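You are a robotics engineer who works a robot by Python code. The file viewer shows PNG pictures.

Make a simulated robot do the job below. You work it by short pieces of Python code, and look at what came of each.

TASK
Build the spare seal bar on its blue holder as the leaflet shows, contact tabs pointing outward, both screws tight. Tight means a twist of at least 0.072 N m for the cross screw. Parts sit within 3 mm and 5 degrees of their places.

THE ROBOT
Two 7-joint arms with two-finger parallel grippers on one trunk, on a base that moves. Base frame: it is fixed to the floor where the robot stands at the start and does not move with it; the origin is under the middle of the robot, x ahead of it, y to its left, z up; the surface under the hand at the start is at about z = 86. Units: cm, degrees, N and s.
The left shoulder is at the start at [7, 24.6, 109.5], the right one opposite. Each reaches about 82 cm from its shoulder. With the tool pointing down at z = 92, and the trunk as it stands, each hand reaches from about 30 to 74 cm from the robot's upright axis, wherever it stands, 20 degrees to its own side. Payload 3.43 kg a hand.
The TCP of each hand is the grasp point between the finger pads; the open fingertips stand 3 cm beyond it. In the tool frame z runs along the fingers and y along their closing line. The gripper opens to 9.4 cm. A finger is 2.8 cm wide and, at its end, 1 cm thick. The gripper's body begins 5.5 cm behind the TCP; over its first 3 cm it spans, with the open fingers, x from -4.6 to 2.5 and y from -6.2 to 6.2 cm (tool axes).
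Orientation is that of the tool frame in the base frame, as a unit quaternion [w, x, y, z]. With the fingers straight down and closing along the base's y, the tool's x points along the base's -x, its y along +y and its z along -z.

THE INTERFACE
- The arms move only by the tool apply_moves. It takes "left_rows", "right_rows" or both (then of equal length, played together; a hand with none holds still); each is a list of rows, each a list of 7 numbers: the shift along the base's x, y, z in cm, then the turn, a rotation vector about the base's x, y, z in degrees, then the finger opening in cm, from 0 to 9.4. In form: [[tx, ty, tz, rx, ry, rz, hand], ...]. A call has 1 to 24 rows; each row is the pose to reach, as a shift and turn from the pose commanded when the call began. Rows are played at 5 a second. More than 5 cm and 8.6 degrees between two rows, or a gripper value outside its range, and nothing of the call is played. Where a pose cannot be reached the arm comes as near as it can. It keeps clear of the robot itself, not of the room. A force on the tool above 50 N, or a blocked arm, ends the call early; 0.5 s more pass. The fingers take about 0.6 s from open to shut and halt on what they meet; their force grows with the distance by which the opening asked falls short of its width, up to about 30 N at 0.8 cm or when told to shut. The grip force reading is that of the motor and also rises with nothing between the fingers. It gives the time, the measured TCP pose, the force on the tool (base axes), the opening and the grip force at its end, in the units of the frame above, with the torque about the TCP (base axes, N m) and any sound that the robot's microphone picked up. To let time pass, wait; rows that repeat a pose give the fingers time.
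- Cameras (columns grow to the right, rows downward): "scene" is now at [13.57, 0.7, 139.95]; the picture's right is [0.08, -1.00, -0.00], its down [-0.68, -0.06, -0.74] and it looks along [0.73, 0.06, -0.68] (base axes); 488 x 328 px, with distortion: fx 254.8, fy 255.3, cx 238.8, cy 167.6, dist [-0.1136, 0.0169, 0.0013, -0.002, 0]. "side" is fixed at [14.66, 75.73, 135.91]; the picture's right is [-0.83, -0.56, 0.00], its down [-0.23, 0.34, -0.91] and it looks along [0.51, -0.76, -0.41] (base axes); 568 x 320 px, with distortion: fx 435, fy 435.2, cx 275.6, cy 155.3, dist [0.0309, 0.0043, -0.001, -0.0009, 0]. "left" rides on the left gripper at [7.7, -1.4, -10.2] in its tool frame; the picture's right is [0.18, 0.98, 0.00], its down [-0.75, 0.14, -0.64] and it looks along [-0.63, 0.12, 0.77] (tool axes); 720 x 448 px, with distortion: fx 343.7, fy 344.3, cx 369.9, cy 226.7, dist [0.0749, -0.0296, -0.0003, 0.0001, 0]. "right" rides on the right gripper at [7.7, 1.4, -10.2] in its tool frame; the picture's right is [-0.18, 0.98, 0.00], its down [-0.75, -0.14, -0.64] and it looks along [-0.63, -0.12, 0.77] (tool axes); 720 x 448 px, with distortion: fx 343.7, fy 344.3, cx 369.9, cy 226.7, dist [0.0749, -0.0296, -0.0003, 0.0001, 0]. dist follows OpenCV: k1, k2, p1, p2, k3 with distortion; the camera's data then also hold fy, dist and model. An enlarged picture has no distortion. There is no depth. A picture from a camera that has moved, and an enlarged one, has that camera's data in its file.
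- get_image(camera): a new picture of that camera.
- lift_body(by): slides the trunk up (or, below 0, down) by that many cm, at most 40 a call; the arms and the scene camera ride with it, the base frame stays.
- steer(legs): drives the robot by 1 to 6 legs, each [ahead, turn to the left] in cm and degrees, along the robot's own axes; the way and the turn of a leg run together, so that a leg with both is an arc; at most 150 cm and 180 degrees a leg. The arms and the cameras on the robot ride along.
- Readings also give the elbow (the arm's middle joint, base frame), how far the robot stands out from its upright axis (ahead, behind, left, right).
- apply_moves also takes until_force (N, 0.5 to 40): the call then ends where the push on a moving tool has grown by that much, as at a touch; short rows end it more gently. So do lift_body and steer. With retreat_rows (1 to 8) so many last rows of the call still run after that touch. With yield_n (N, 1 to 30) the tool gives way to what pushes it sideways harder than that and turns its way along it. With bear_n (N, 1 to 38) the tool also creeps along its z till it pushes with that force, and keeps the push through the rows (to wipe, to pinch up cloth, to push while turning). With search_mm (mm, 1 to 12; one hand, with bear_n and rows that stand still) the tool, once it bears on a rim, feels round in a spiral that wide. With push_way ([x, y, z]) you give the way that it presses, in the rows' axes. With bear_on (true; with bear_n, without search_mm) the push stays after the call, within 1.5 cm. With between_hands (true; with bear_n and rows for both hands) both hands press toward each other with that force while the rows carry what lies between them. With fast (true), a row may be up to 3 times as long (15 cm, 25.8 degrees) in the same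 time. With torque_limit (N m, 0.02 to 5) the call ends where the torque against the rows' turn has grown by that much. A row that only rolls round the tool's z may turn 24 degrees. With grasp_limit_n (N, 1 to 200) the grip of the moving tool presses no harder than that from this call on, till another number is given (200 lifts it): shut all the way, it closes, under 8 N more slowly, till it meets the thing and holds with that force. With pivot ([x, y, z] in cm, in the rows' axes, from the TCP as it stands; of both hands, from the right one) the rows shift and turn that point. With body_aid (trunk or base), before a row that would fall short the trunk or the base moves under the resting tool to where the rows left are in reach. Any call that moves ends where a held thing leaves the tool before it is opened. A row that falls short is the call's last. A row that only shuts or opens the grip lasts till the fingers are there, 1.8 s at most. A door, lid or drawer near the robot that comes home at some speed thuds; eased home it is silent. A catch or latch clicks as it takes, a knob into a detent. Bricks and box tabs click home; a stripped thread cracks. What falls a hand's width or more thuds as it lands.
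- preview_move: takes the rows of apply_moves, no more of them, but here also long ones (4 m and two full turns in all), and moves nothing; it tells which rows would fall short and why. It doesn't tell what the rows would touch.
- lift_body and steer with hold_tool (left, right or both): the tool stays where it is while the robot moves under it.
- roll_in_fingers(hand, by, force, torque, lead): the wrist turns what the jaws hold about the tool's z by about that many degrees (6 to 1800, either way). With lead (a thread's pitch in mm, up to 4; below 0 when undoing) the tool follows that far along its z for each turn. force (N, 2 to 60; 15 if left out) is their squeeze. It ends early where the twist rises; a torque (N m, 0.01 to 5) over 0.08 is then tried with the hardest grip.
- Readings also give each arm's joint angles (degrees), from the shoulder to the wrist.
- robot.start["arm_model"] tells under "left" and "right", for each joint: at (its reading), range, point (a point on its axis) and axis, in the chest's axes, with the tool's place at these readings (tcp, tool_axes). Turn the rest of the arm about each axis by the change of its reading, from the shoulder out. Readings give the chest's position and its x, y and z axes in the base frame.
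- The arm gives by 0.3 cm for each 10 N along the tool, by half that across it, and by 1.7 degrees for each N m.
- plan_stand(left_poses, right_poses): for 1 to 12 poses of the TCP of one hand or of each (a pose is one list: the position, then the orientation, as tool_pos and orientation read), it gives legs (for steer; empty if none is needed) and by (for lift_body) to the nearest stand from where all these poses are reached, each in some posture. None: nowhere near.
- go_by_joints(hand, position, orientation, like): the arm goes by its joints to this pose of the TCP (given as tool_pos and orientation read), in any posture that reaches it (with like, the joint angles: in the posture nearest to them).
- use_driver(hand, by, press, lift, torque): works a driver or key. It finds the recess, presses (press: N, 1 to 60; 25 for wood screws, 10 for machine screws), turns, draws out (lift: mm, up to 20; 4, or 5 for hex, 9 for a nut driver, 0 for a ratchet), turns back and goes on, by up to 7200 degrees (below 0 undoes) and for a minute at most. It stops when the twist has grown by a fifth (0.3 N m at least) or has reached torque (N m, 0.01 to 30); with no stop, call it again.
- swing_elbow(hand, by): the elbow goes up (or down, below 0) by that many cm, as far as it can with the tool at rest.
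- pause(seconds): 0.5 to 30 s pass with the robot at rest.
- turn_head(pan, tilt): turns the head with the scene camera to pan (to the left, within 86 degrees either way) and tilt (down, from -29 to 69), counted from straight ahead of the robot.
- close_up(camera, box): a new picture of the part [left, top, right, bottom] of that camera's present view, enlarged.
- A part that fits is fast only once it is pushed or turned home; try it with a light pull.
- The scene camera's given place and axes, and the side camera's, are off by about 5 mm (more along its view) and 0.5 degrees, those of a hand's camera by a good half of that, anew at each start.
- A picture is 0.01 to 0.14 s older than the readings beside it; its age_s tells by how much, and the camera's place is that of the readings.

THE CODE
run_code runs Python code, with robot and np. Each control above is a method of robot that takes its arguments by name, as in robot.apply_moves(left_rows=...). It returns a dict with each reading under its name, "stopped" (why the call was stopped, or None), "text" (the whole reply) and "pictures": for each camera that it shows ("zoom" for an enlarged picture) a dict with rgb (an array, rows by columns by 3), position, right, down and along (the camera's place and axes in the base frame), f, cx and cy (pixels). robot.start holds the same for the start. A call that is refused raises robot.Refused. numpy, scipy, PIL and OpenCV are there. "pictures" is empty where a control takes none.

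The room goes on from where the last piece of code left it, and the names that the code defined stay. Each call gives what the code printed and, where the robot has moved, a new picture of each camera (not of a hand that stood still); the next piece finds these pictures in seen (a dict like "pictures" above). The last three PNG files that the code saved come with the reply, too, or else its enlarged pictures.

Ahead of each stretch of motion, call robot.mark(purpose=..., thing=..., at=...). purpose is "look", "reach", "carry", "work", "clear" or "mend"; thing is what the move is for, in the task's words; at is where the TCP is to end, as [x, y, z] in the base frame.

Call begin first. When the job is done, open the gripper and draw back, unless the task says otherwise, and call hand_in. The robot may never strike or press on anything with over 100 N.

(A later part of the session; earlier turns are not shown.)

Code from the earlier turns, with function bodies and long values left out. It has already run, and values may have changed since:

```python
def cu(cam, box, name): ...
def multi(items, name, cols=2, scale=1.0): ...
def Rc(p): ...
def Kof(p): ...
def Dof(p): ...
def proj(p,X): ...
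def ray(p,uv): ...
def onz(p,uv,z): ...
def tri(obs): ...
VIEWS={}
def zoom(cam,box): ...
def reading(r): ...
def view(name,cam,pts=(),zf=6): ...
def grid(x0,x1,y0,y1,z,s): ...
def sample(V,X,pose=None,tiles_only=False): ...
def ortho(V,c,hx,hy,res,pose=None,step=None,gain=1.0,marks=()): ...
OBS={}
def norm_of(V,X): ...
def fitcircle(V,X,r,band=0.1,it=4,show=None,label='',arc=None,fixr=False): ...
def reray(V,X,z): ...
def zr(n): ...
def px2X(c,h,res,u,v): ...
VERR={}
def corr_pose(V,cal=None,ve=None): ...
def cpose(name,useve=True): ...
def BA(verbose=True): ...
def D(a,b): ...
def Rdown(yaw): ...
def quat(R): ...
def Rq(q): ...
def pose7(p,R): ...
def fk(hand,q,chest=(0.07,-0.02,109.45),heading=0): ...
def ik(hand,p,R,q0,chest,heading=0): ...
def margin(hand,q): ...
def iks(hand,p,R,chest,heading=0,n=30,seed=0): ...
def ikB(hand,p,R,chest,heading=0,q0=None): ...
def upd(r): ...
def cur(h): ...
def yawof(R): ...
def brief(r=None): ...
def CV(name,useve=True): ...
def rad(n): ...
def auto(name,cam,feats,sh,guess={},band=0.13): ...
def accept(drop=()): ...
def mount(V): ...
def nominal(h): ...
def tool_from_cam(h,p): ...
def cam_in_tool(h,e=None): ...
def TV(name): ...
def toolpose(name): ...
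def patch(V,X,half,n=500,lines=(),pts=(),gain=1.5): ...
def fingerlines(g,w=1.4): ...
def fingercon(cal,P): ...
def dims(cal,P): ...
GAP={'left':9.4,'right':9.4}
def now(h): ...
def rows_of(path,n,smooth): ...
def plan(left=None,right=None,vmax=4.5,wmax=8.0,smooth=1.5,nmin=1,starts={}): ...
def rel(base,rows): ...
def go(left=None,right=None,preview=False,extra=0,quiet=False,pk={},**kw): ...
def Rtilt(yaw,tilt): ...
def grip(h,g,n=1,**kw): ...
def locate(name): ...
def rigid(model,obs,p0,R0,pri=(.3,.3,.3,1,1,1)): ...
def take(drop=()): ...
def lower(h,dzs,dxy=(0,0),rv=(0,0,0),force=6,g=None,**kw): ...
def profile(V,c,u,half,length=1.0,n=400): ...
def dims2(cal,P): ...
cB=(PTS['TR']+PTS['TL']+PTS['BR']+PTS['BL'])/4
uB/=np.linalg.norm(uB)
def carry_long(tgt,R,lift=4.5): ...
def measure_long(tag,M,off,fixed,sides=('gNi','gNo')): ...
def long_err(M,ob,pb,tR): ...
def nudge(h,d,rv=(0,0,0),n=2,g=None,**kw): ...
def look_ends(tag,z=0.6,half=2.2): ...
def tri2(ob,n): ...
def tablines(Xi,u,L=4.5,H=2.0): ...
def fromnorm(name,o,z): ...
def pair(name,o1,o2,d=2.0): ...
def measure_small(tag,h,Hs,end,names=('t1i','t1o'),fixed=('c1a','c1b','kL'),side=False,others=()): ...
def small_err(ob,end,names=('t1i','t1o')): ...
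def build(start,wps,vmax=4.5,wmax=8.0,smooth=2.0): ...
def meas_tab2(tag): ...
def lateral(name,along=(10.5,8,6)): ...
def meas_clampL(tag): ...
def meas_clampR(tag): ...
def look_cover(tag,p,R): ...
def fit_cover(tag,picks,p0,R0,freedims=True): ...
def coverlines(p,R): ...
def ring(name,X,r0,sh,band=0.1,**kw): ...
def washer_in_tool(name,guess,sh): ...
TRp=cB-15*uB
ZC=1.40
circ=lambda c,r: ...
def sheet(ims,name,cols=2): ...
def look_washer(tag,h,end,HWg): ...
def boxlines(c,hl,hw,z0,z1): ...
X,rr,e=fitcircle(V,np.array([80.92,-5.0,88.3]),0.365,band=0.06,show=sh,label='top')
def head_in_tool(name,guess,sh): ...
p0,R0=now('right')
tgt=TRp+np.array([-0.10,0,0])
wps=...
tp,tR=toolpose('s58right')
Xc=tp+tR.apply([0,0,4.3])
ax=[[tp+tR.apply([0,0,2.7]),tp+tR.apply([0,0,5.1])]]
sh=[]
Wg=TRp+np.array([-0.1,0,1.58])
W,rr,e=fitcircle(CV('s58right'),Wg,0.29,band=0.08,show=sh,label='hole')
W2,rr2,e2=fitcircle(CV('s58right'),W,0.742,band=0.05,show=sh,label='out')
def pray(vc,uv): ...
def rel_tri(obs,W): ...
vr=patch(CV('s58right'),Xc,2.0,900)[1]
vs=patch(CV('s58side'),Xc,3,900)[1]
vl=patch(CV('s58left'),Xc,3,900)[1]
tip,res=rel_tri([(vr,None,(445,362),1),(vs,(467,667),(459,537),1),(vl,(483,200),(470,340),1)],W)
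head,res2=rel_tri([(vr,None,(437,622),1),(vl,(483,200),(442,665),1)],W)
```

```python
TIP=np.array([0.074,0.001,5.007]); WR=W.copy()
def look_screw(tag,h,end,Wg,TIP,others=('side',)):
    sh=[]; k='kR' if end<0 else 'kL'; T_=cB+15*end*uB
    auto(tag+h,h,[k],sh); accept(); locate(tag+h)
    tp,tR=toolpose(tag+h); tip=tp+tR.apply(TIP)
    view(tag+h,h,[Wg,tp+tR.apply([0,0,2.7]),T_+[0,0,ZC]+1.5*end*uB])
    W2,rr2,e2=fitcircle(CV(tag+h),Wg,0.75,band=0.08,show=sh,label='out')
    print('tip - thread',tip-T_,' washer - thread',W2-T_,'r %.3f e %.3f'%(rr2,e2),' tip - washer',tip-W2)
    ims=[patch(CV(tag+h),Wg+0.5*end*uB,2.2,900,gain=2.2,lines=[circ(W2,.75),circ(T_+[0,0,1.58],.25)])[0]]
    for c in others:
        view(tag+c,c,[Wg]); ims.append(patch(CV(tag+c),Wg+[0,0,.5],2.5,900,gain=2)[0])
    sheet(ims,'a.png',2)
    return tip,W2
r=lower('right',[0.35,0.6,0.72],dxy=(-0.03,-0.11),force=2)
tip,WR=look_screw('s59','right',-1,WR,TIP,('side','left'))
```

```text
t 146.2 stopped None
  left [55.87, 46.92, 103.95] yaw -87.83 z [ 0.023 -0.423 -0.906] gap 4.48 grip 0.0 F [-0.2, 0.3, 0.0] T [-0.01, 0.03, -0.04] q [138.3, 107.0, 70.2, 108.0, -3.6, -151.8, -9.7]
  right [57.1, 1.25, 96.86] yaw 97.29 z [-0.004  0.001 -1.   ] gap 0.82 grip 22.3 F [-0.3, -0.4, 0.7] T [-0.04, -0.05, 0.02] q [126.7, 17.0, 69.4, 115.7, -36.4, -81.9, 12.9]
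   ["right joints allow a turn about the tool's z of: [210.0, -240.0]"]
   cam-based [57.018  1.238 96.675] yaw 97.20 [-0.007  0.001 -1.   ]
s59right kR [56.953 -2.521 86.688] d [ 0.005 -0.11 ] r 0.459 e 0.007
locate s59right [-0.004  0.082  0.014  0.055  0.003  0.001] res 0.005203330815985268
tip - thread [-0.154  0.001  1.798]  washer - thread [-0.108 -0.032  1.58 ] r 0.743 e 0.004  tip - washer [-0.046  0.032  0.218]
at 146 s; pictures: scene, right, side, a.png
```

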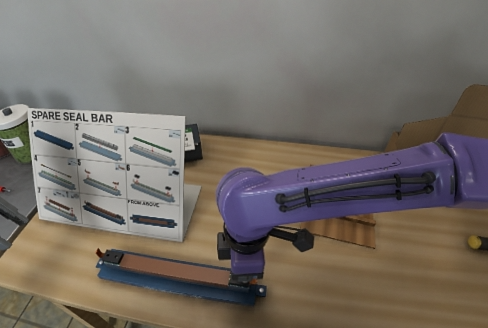

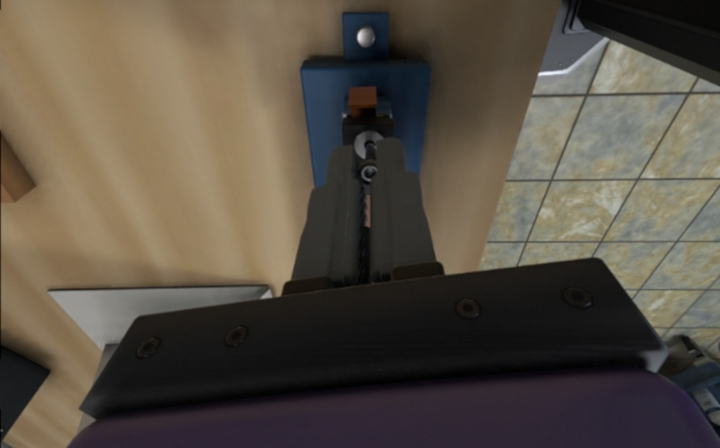

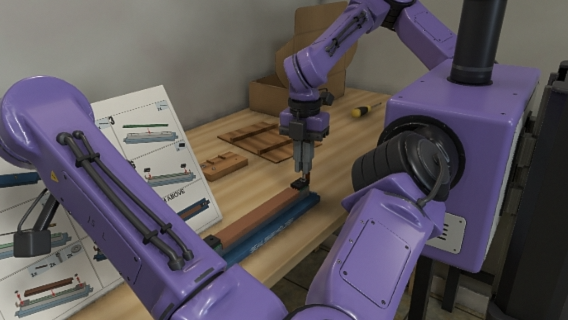

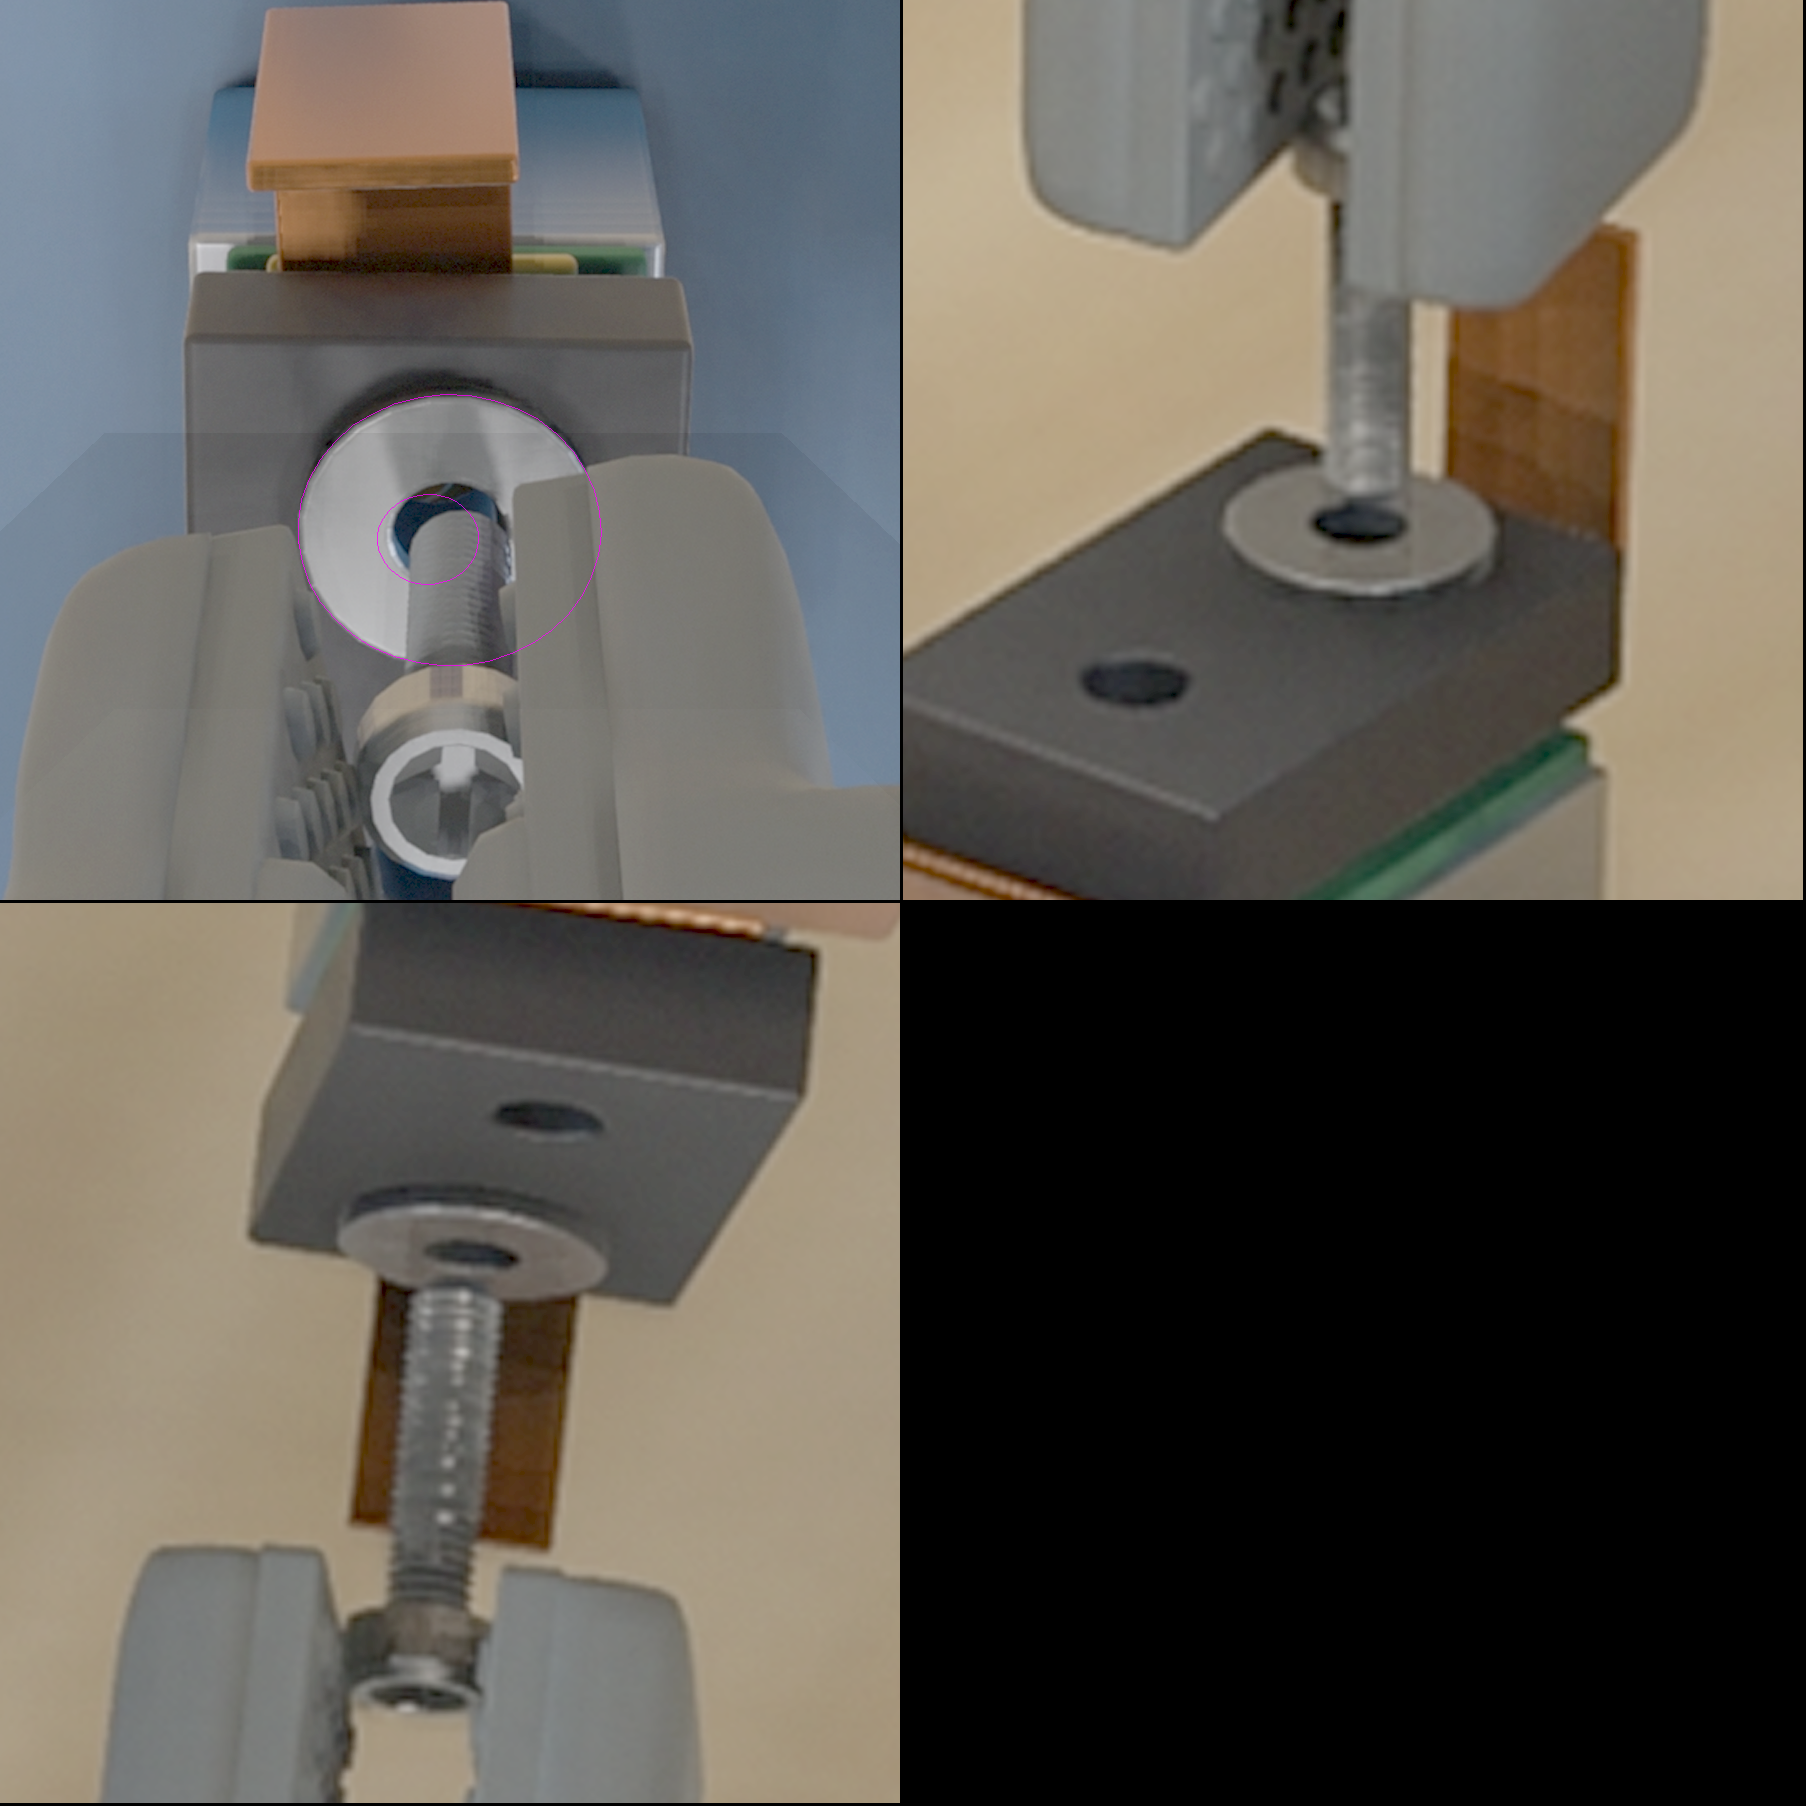

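```python
def rows_rel(h,pts,force=None,g=None,**kw):
    g=GAP[h] if g is None else g
    rows=[[*map(float,p),*([0.,0.,0.] if len(p)==3 else []),float(g)] for p in pts]
    if force: kw['until_force']=force
    r=upd(robot.apply_moves(**{h+'_rows':rows},**kw)); GAP[h]=g; brief()
    p,R=now(h); print('   cam-based',p,'yaw %.2f'%yawof(R),R.as_matrix()[:,2]); return r
r=rows_rel('right',[(0.06,0,-0.25),(0.07,0,-0.5),(0.15,0,-0.8),(0.22,0,-1.05)],force=2)
tip,WR=look_screw('s60','right',-1,WR+[0.1,0,0],TIP,('side','left'))
```

```text
t 147.4 stopped None
  left [55.88, 46.9, 103.95] yaw -87.91 z [ 0.023 -0.424 -0.906] gap 4.48 grip 0.1 F [0.7, 0.0, 0.5] T [0.01, 0.02, 0.01] q [138.3, 106.9, 70.3, 108.0, -3.5, -151.9, -9.7]
  right [57.13, 1.28, 95.73] yaw 97.29 z [-0.007  0.001 -1.   ] gap 0.82 grip 22.7 F [0.0, -0.6, -0.2] T [0.0, 0.01, -0.01] q [125.3, 16.8, 69.1, 115.9, -38.3, -81.3, 13.3]
   ["right joints allow a turn about the tool's z of: [220.0, -240.0]"]
   cam-based [57.193  1.227 95.945] yaw 97.13 [-0.006  0.001 -1.   ]
s60right kR [57.065 -2.448 86.688] d [ 0.117 -0.037] r 0.465 e 0.009
locate s60right [-0.091  0.027  0.005  0.019  0.055  0.011] res 0.006439404950881933
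tip - thread [-0.078 -0.075  1.054]  washer - thread [-0.032 -0.005  1.58 ] r 0.706 e 0.024  tip - washer [-0.047 -0.07  -0.526]
at 147 s; pictures: scene, right, side, a.png
```

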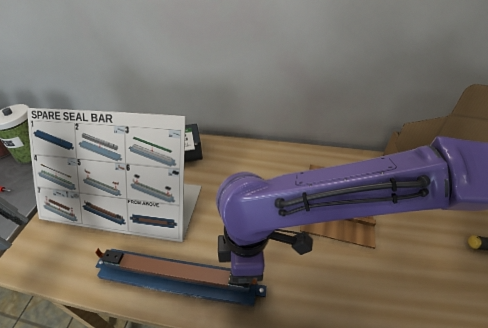

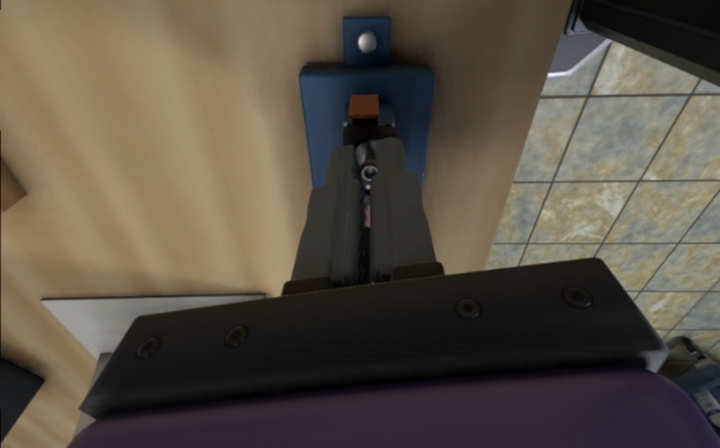

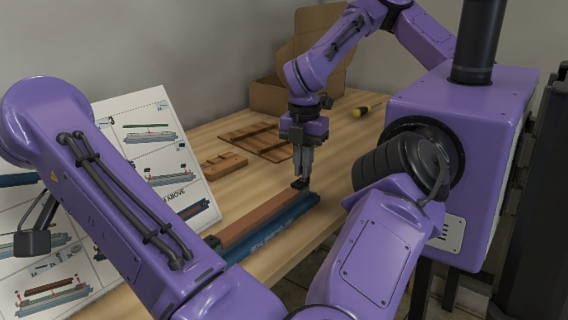

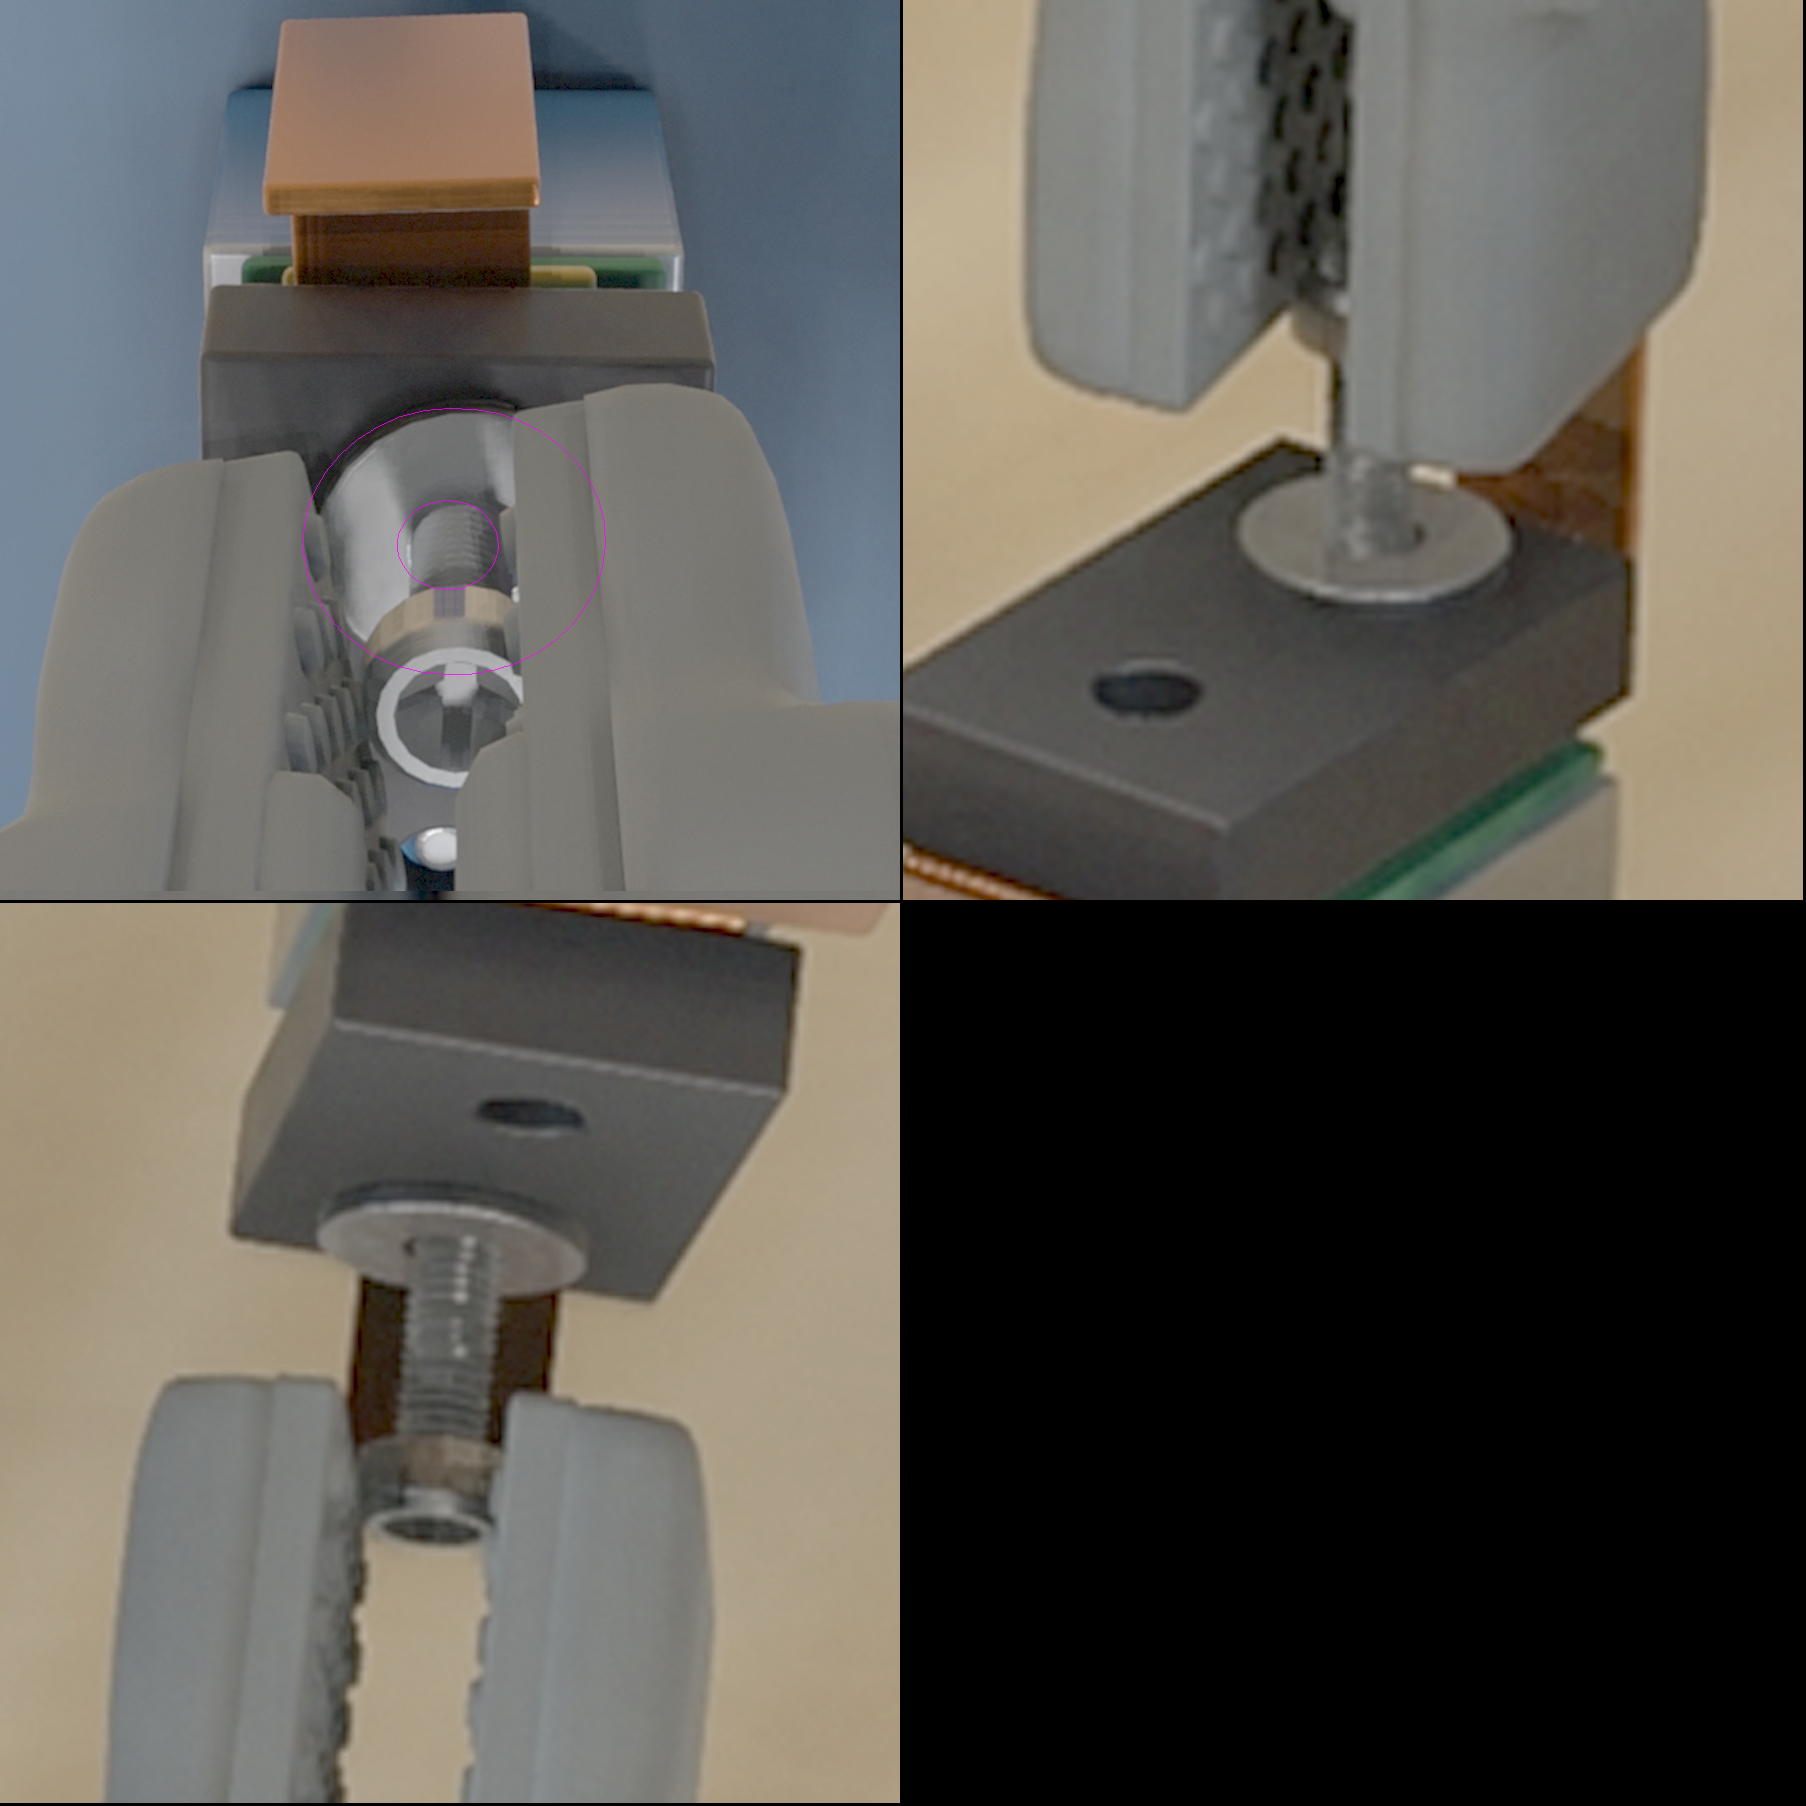

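```python
r=rows_rel('right',[(0.12,0.01,-0.08),(0.17,0.02,-0.17)],force=2)
tip,WR2=look_screw('s61','right',-1,WR+[0.02,0,0],TIP,('left',))
```

```text
t 148.4 stopped None
  left [55.87, 46.91, 103.96] yaw -87.83 z [ 0.023 -0.423 -0.906] gap 4.48 grip 0.1 F [0.7, 0.0, -0.3] T [0.0, 0.03, 0.04] q [138.3, 106.9, 70.3, 108.0, -3.5, -151.9, -9.7]
  right [57.39, 1.16, 95.61] yaw 97.38 z [-0.006  0.002 -1.   ] gap 0.82 grip 22.3 F [-0.6, -0.1, 0.3] T [0.02, -0.04, -0.01] q [125.1, 16.9, 68.9, 115.6, -38.5, -81.3, 12.9]
   ["right joints allow a turn about the tool's z of: [220.0, -240.0]"]
   cam-based [57.33   1.226 95.681] yaw 97.19 [-0.007  0.002 -1.   ]
s61right kR [56.92  -2.419 86.688] d [-0.028 -0.008] r 0.459 e 0.010
locate s61right [ 0.021  0.006  0.001  0.004 -0.014 -0.003] res 0.0016912292072746597
tip - thread [ 0.189 -0.097  0.784]  washer - thread [ 0.104 -0.053  1.58 ] r 0.753 e 0.014  tip - washer [ 0.085 -0.045 -0.796]
at 148 s; pictures: scene, side, a.png
```

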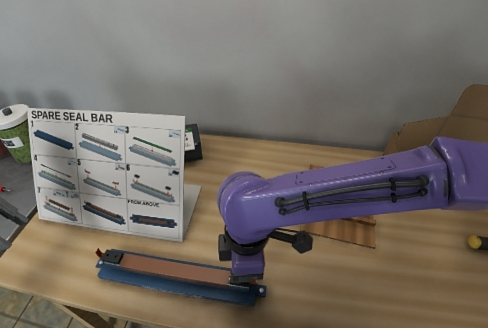

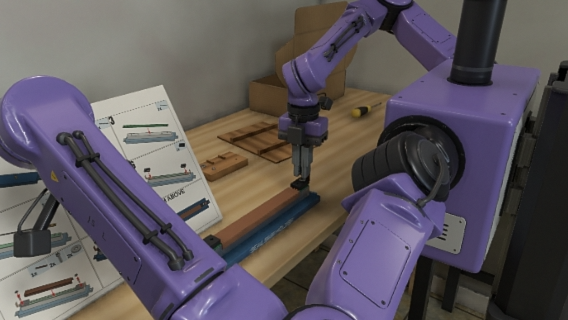

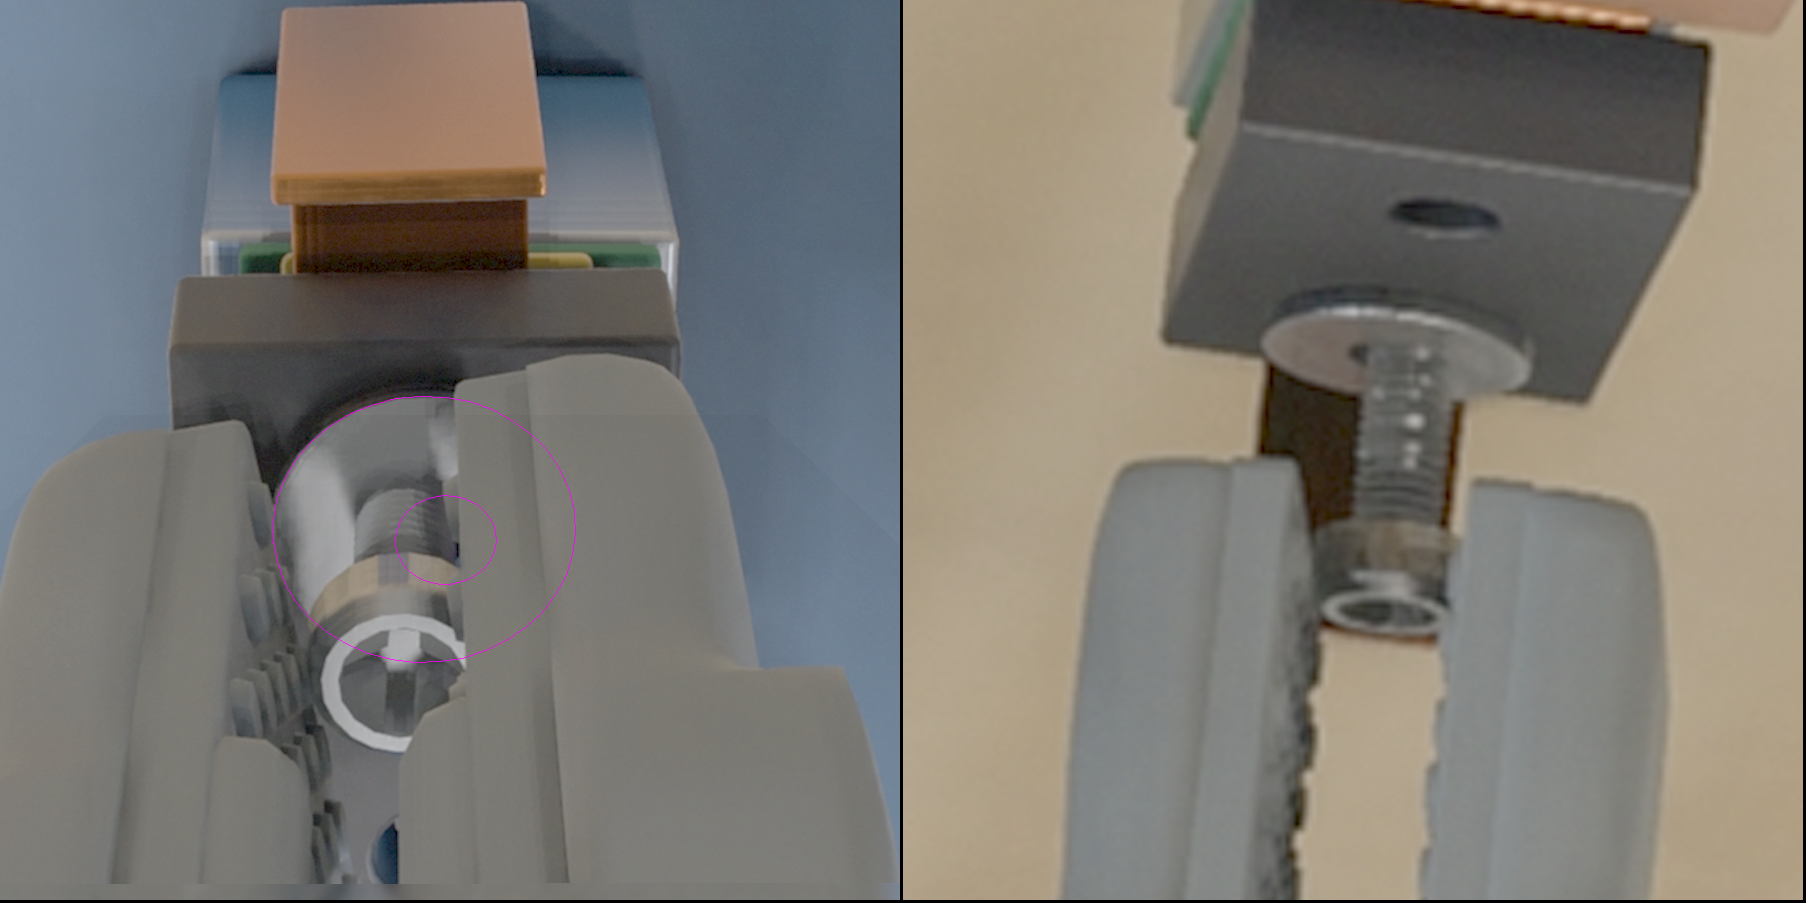

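```python
r=rows_rel('right',[(-0.11,0.05,-0.12),(-0.13,0.06,-0.25),(-0.16,0.06,-0.38),(-0.18,0.06,-0.5),(-0.19,0.06,-0.62),(-0.19,0.06,-0.75)],force=2.5)
tip,WR2=look_screw('s62','right',-1,WR+[0.15,0,0],TIP,('left',))
```

```text
t 150.5 stopped stopped in row 6 (right hand): the force on the tool changed by as much as was asked; the commanded pose now lies on the row's line, as far along as the tool got
  left [55.86, 46.9, 103.96] yaw -87.83 z [ 0.023 -0.423 -0.906] gap 4.48 grip 0.0 F [0.1, 0.0, 0.6] T [0.02, 0.0, -0.02] q [138.3, 106.9, 70.3, 108.0, -3.5, -151.9, -9.7]
  right [57.27, 1.4, 94.98] yaw 97.38 z [-0.006  0.002 -1.   ] gap 0.82 grip 22.7 F [-0.2, 0.0, 0.3] T [-0.06, 0.02, 0.0] q [124.7, 16.3, 68.3, 115.9, -39.6, -80.1, 13.2]
   ["right joints allow a turn about the tool's z of: [220.0, -240.0]", "stopped in row 6 (right hand): the force on the tool changed by as much as was asked; the commanded pose now lies on the row's line, as far along as the tool got"]
   cam-based [57.061  1.296 94.954] yaw 97.23 [-0.005  0.001 -1.   ]
s62right kR [56.881 -2.485 86.688] d [-0.067 -0.074] r 0.459 e 0.008
locate s62right [ 0.052  0.056  0.012  0.036 -0.033 -0.007] res 0.004060287920772866
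tip - thread [-0.035  0.026  0.072]  washer - thread [-0.004  0.041  1.58 ] r 0.764 e 0.011  tip - washer [-0.031 -0.014 -1.508]
at 150 s; pictures: scene, right, side, a.png
```

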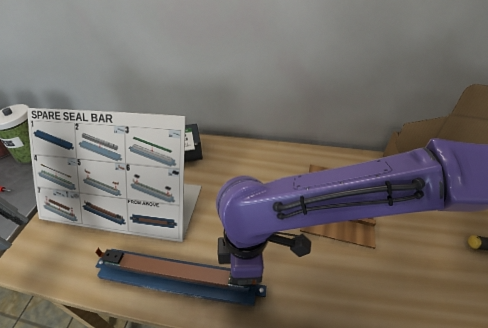

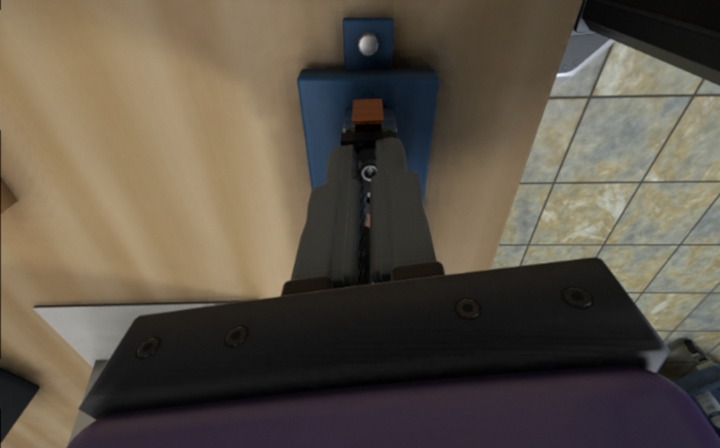

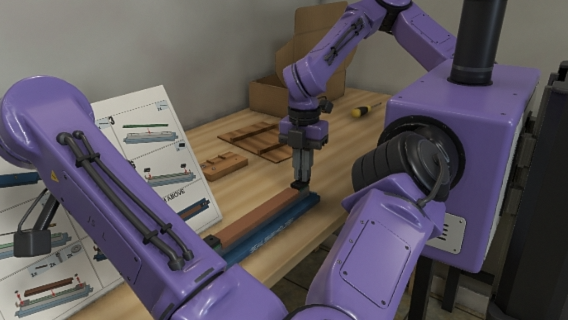

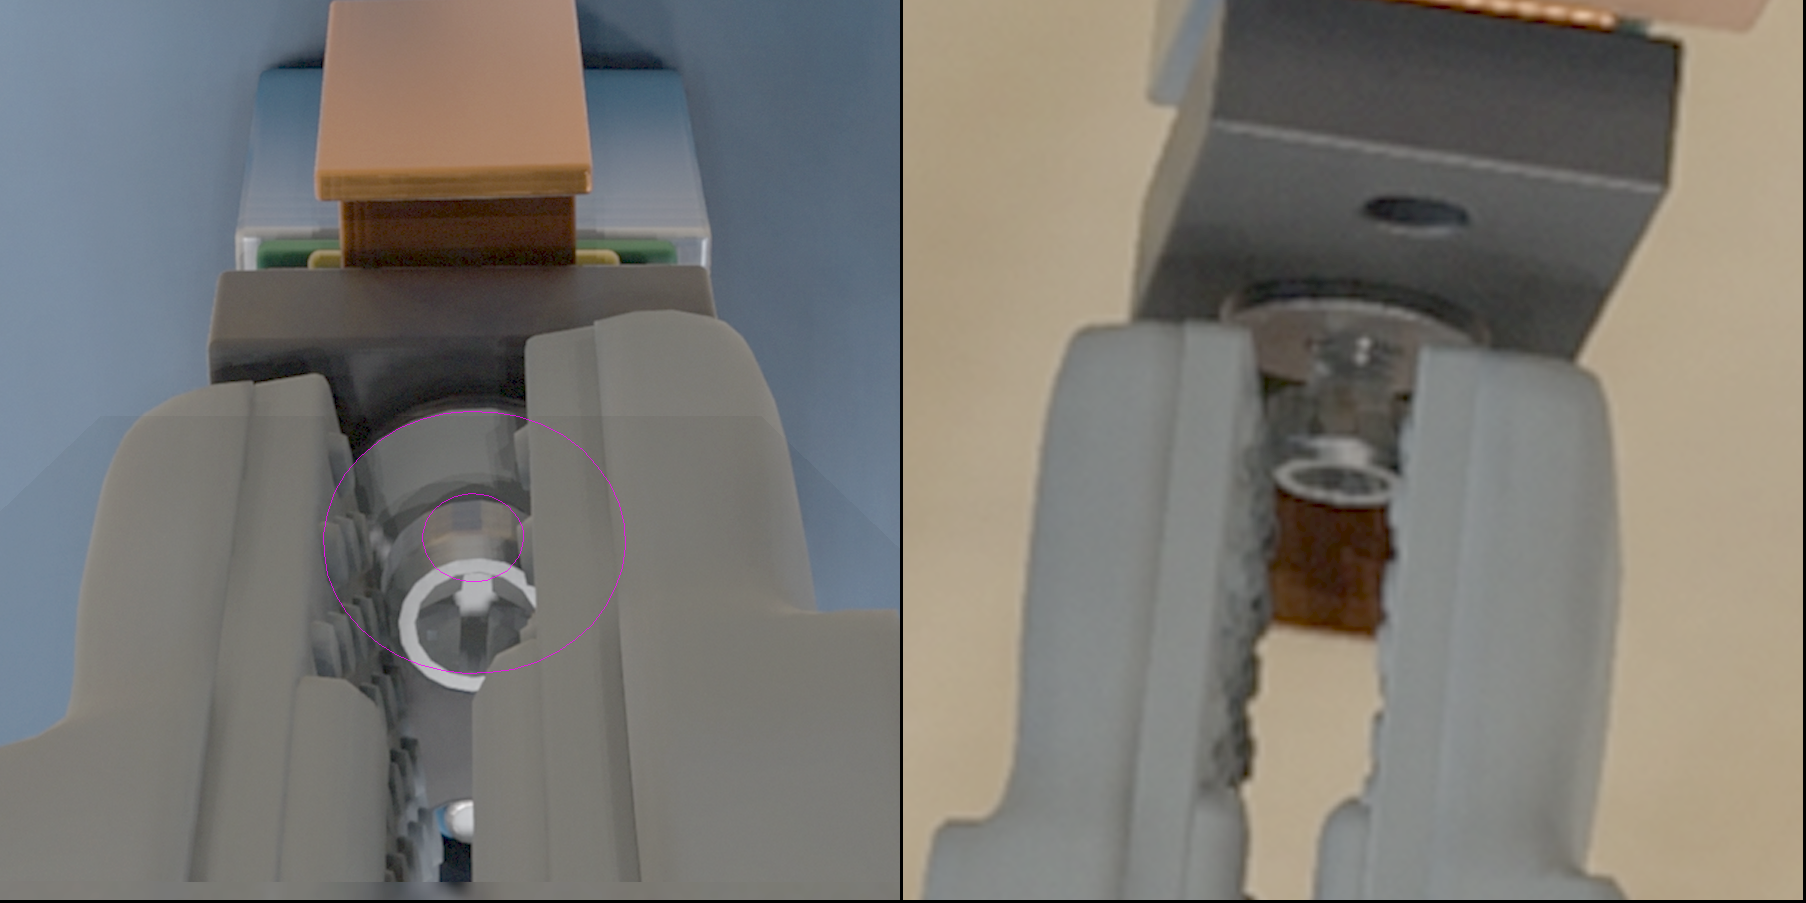

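```python
p0,R0=now('right')
robot.mark(purpose='work',thing='screw',at=[float(x) for x in p0])
r=upd(robot.roll_in_fingers(hand='right',by=360,force=12,torque=0.05,lead=0.8)); brief(); GAP['right']=r['right_finger_gap']
print(now('right')[0])
tip,WR2=look_screw('s63','right',-1,WR+[0.1,0,0],TIP,('left',))
```

```text
t 169.4 stopped None
  left [55.87, 46.91, 103.95] yaw -87.83 z [ 0.023 -0.423 -0.906] gap 4.48 grip 0.1 F [-0.2, -0.7, -0.2] T [-0.03, -0.01, 0.03] q [138.3, 106.9, 70.3, 108.0, -3.5, -151.9, -9.6]
  right [57.29, 1.1, 94.88] yaw -82.54 z [-0.005  0.007 -1.   ] gap 1.54 grip 0.1 F [-0.6, -0.4, -0.4] T [0.01, 0.0, 0.03] q [165.3, -14.1, 40.3, 116.3, 15.2, -50.6, 136.9]
   ['fingers rolled: 360.0', 'strokes: 3']
[57.332  1.251 94.859]
s63right kR [57.001 -2.094 86.688] d [0.053 0.317] r 0.421 e 0.017
locate s63right [-0.036 -0.201  0.082 -0.121  0.025 -0.011] res 0.011472175307807853
tip - thread [ 0.117 -0.14   0.06 ]  washer - thread [ 0.063 -0.144  1.58 ] r 0.797 e 0.021  tip - washer [ 0.055  0.004 -1.52 ]
at 169 s; pictures: scene, right, side, a.png
```

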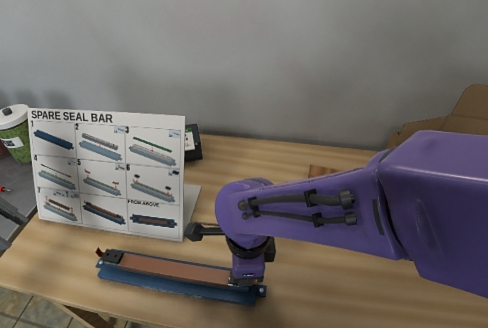

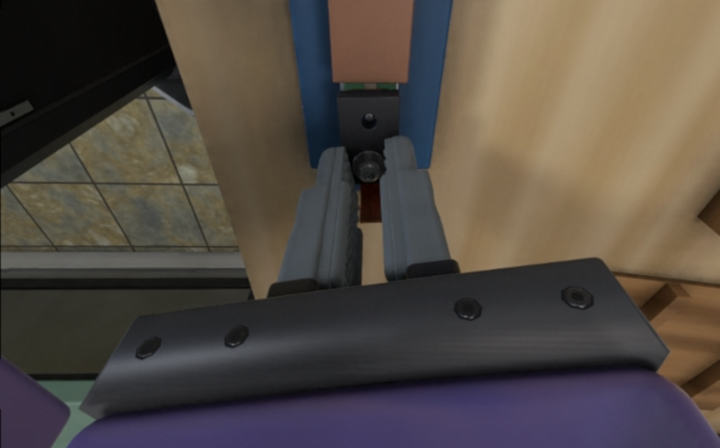

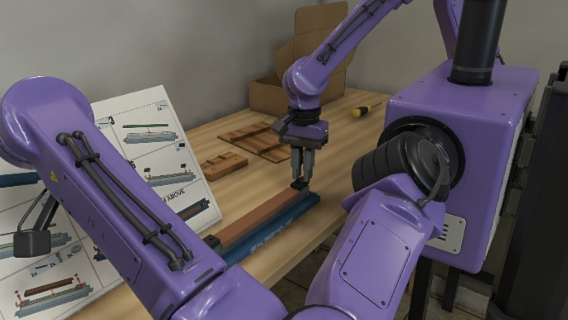

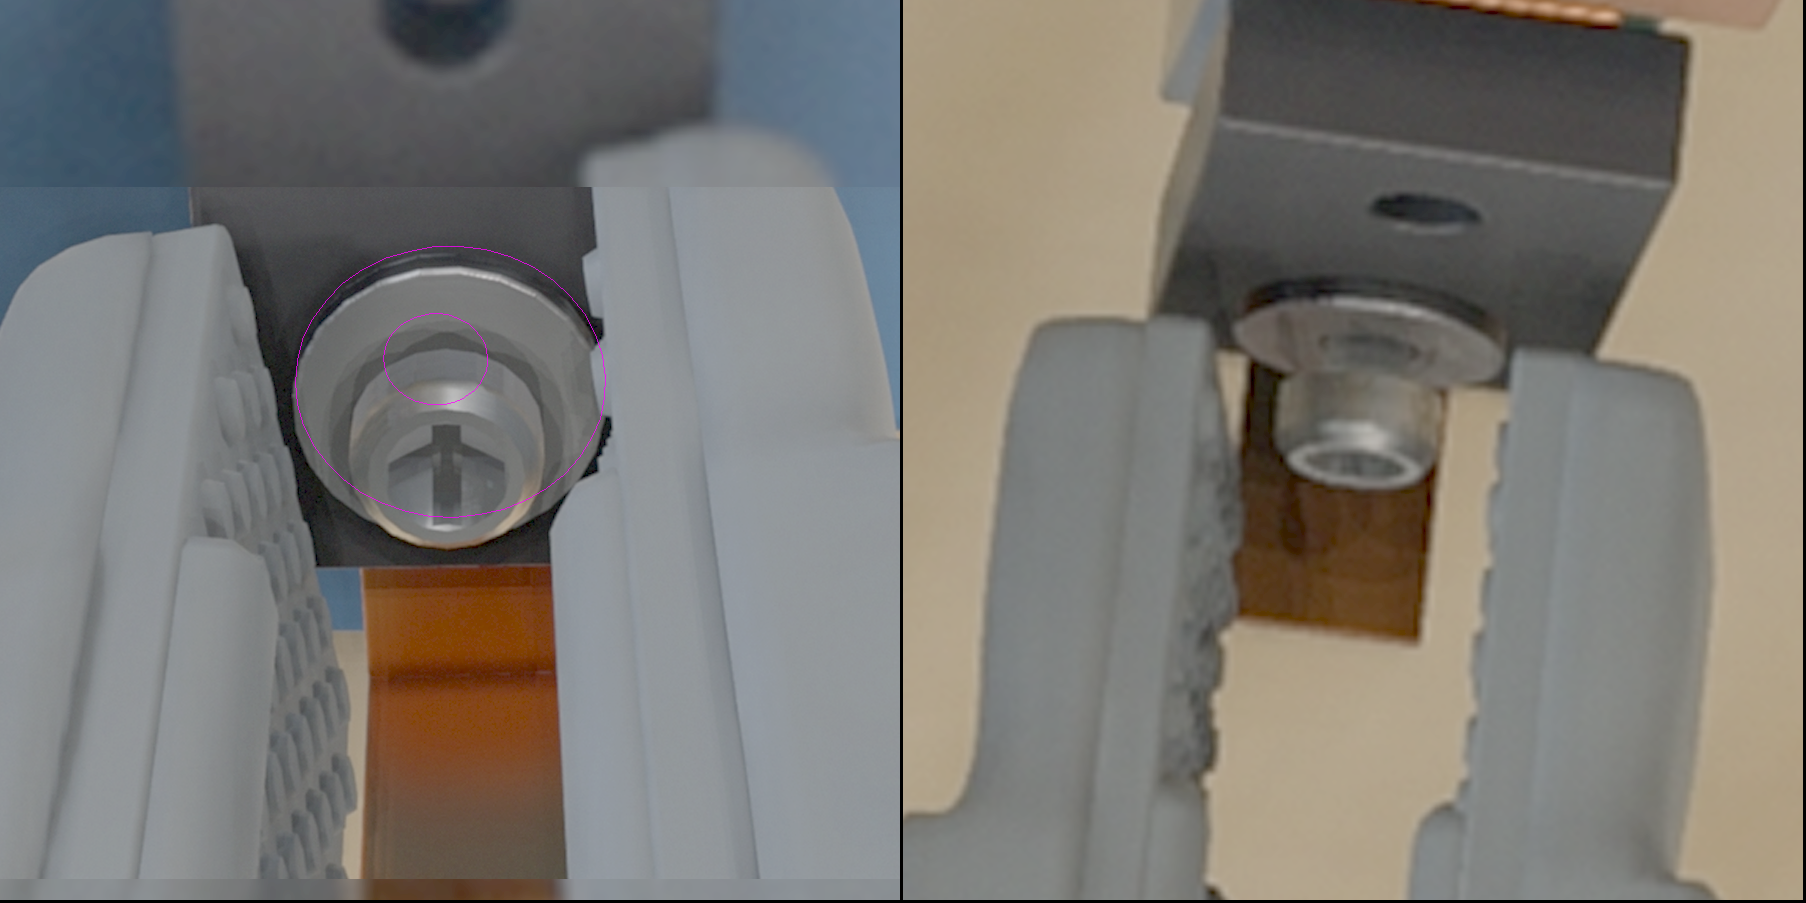

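```python
OBS.pop(('s63right','kR'),None); VERR.pop('s63right',None)
D0=np.array([70.2,-65.5,87.3])
ims=[]
for k in ['s33right','s24right','s2right','s0right']:
    print(k,VIEWS[k]['full']['position'],len(VIEWS[k]['tiles']))
    ims.append(ortho(CV(k),D0,5,12,0.025,step=2,gain=1.8))
sheet(ims,'a.png',2)
view('s63side','side',[D0,D0+[0,7,0],D0-[0,7,0]])
sheet([patch(CV('s63side'),D0,10,900,gain=1.8)[0],patch(CV('s33right'),D0,11,900,gain=1.8)[0]],'b.png',2)
```

```text
s33right [ 71.32 -52.72 108.22] 9
s24right [ 54.2  -54.88 104.11] 2
s2right [ 64.85 -25.74 120.1 ] 17
s0right [ 48.38 -26.31 127.3 ] 14
at 169 s; pictures: a.png, b.png
```

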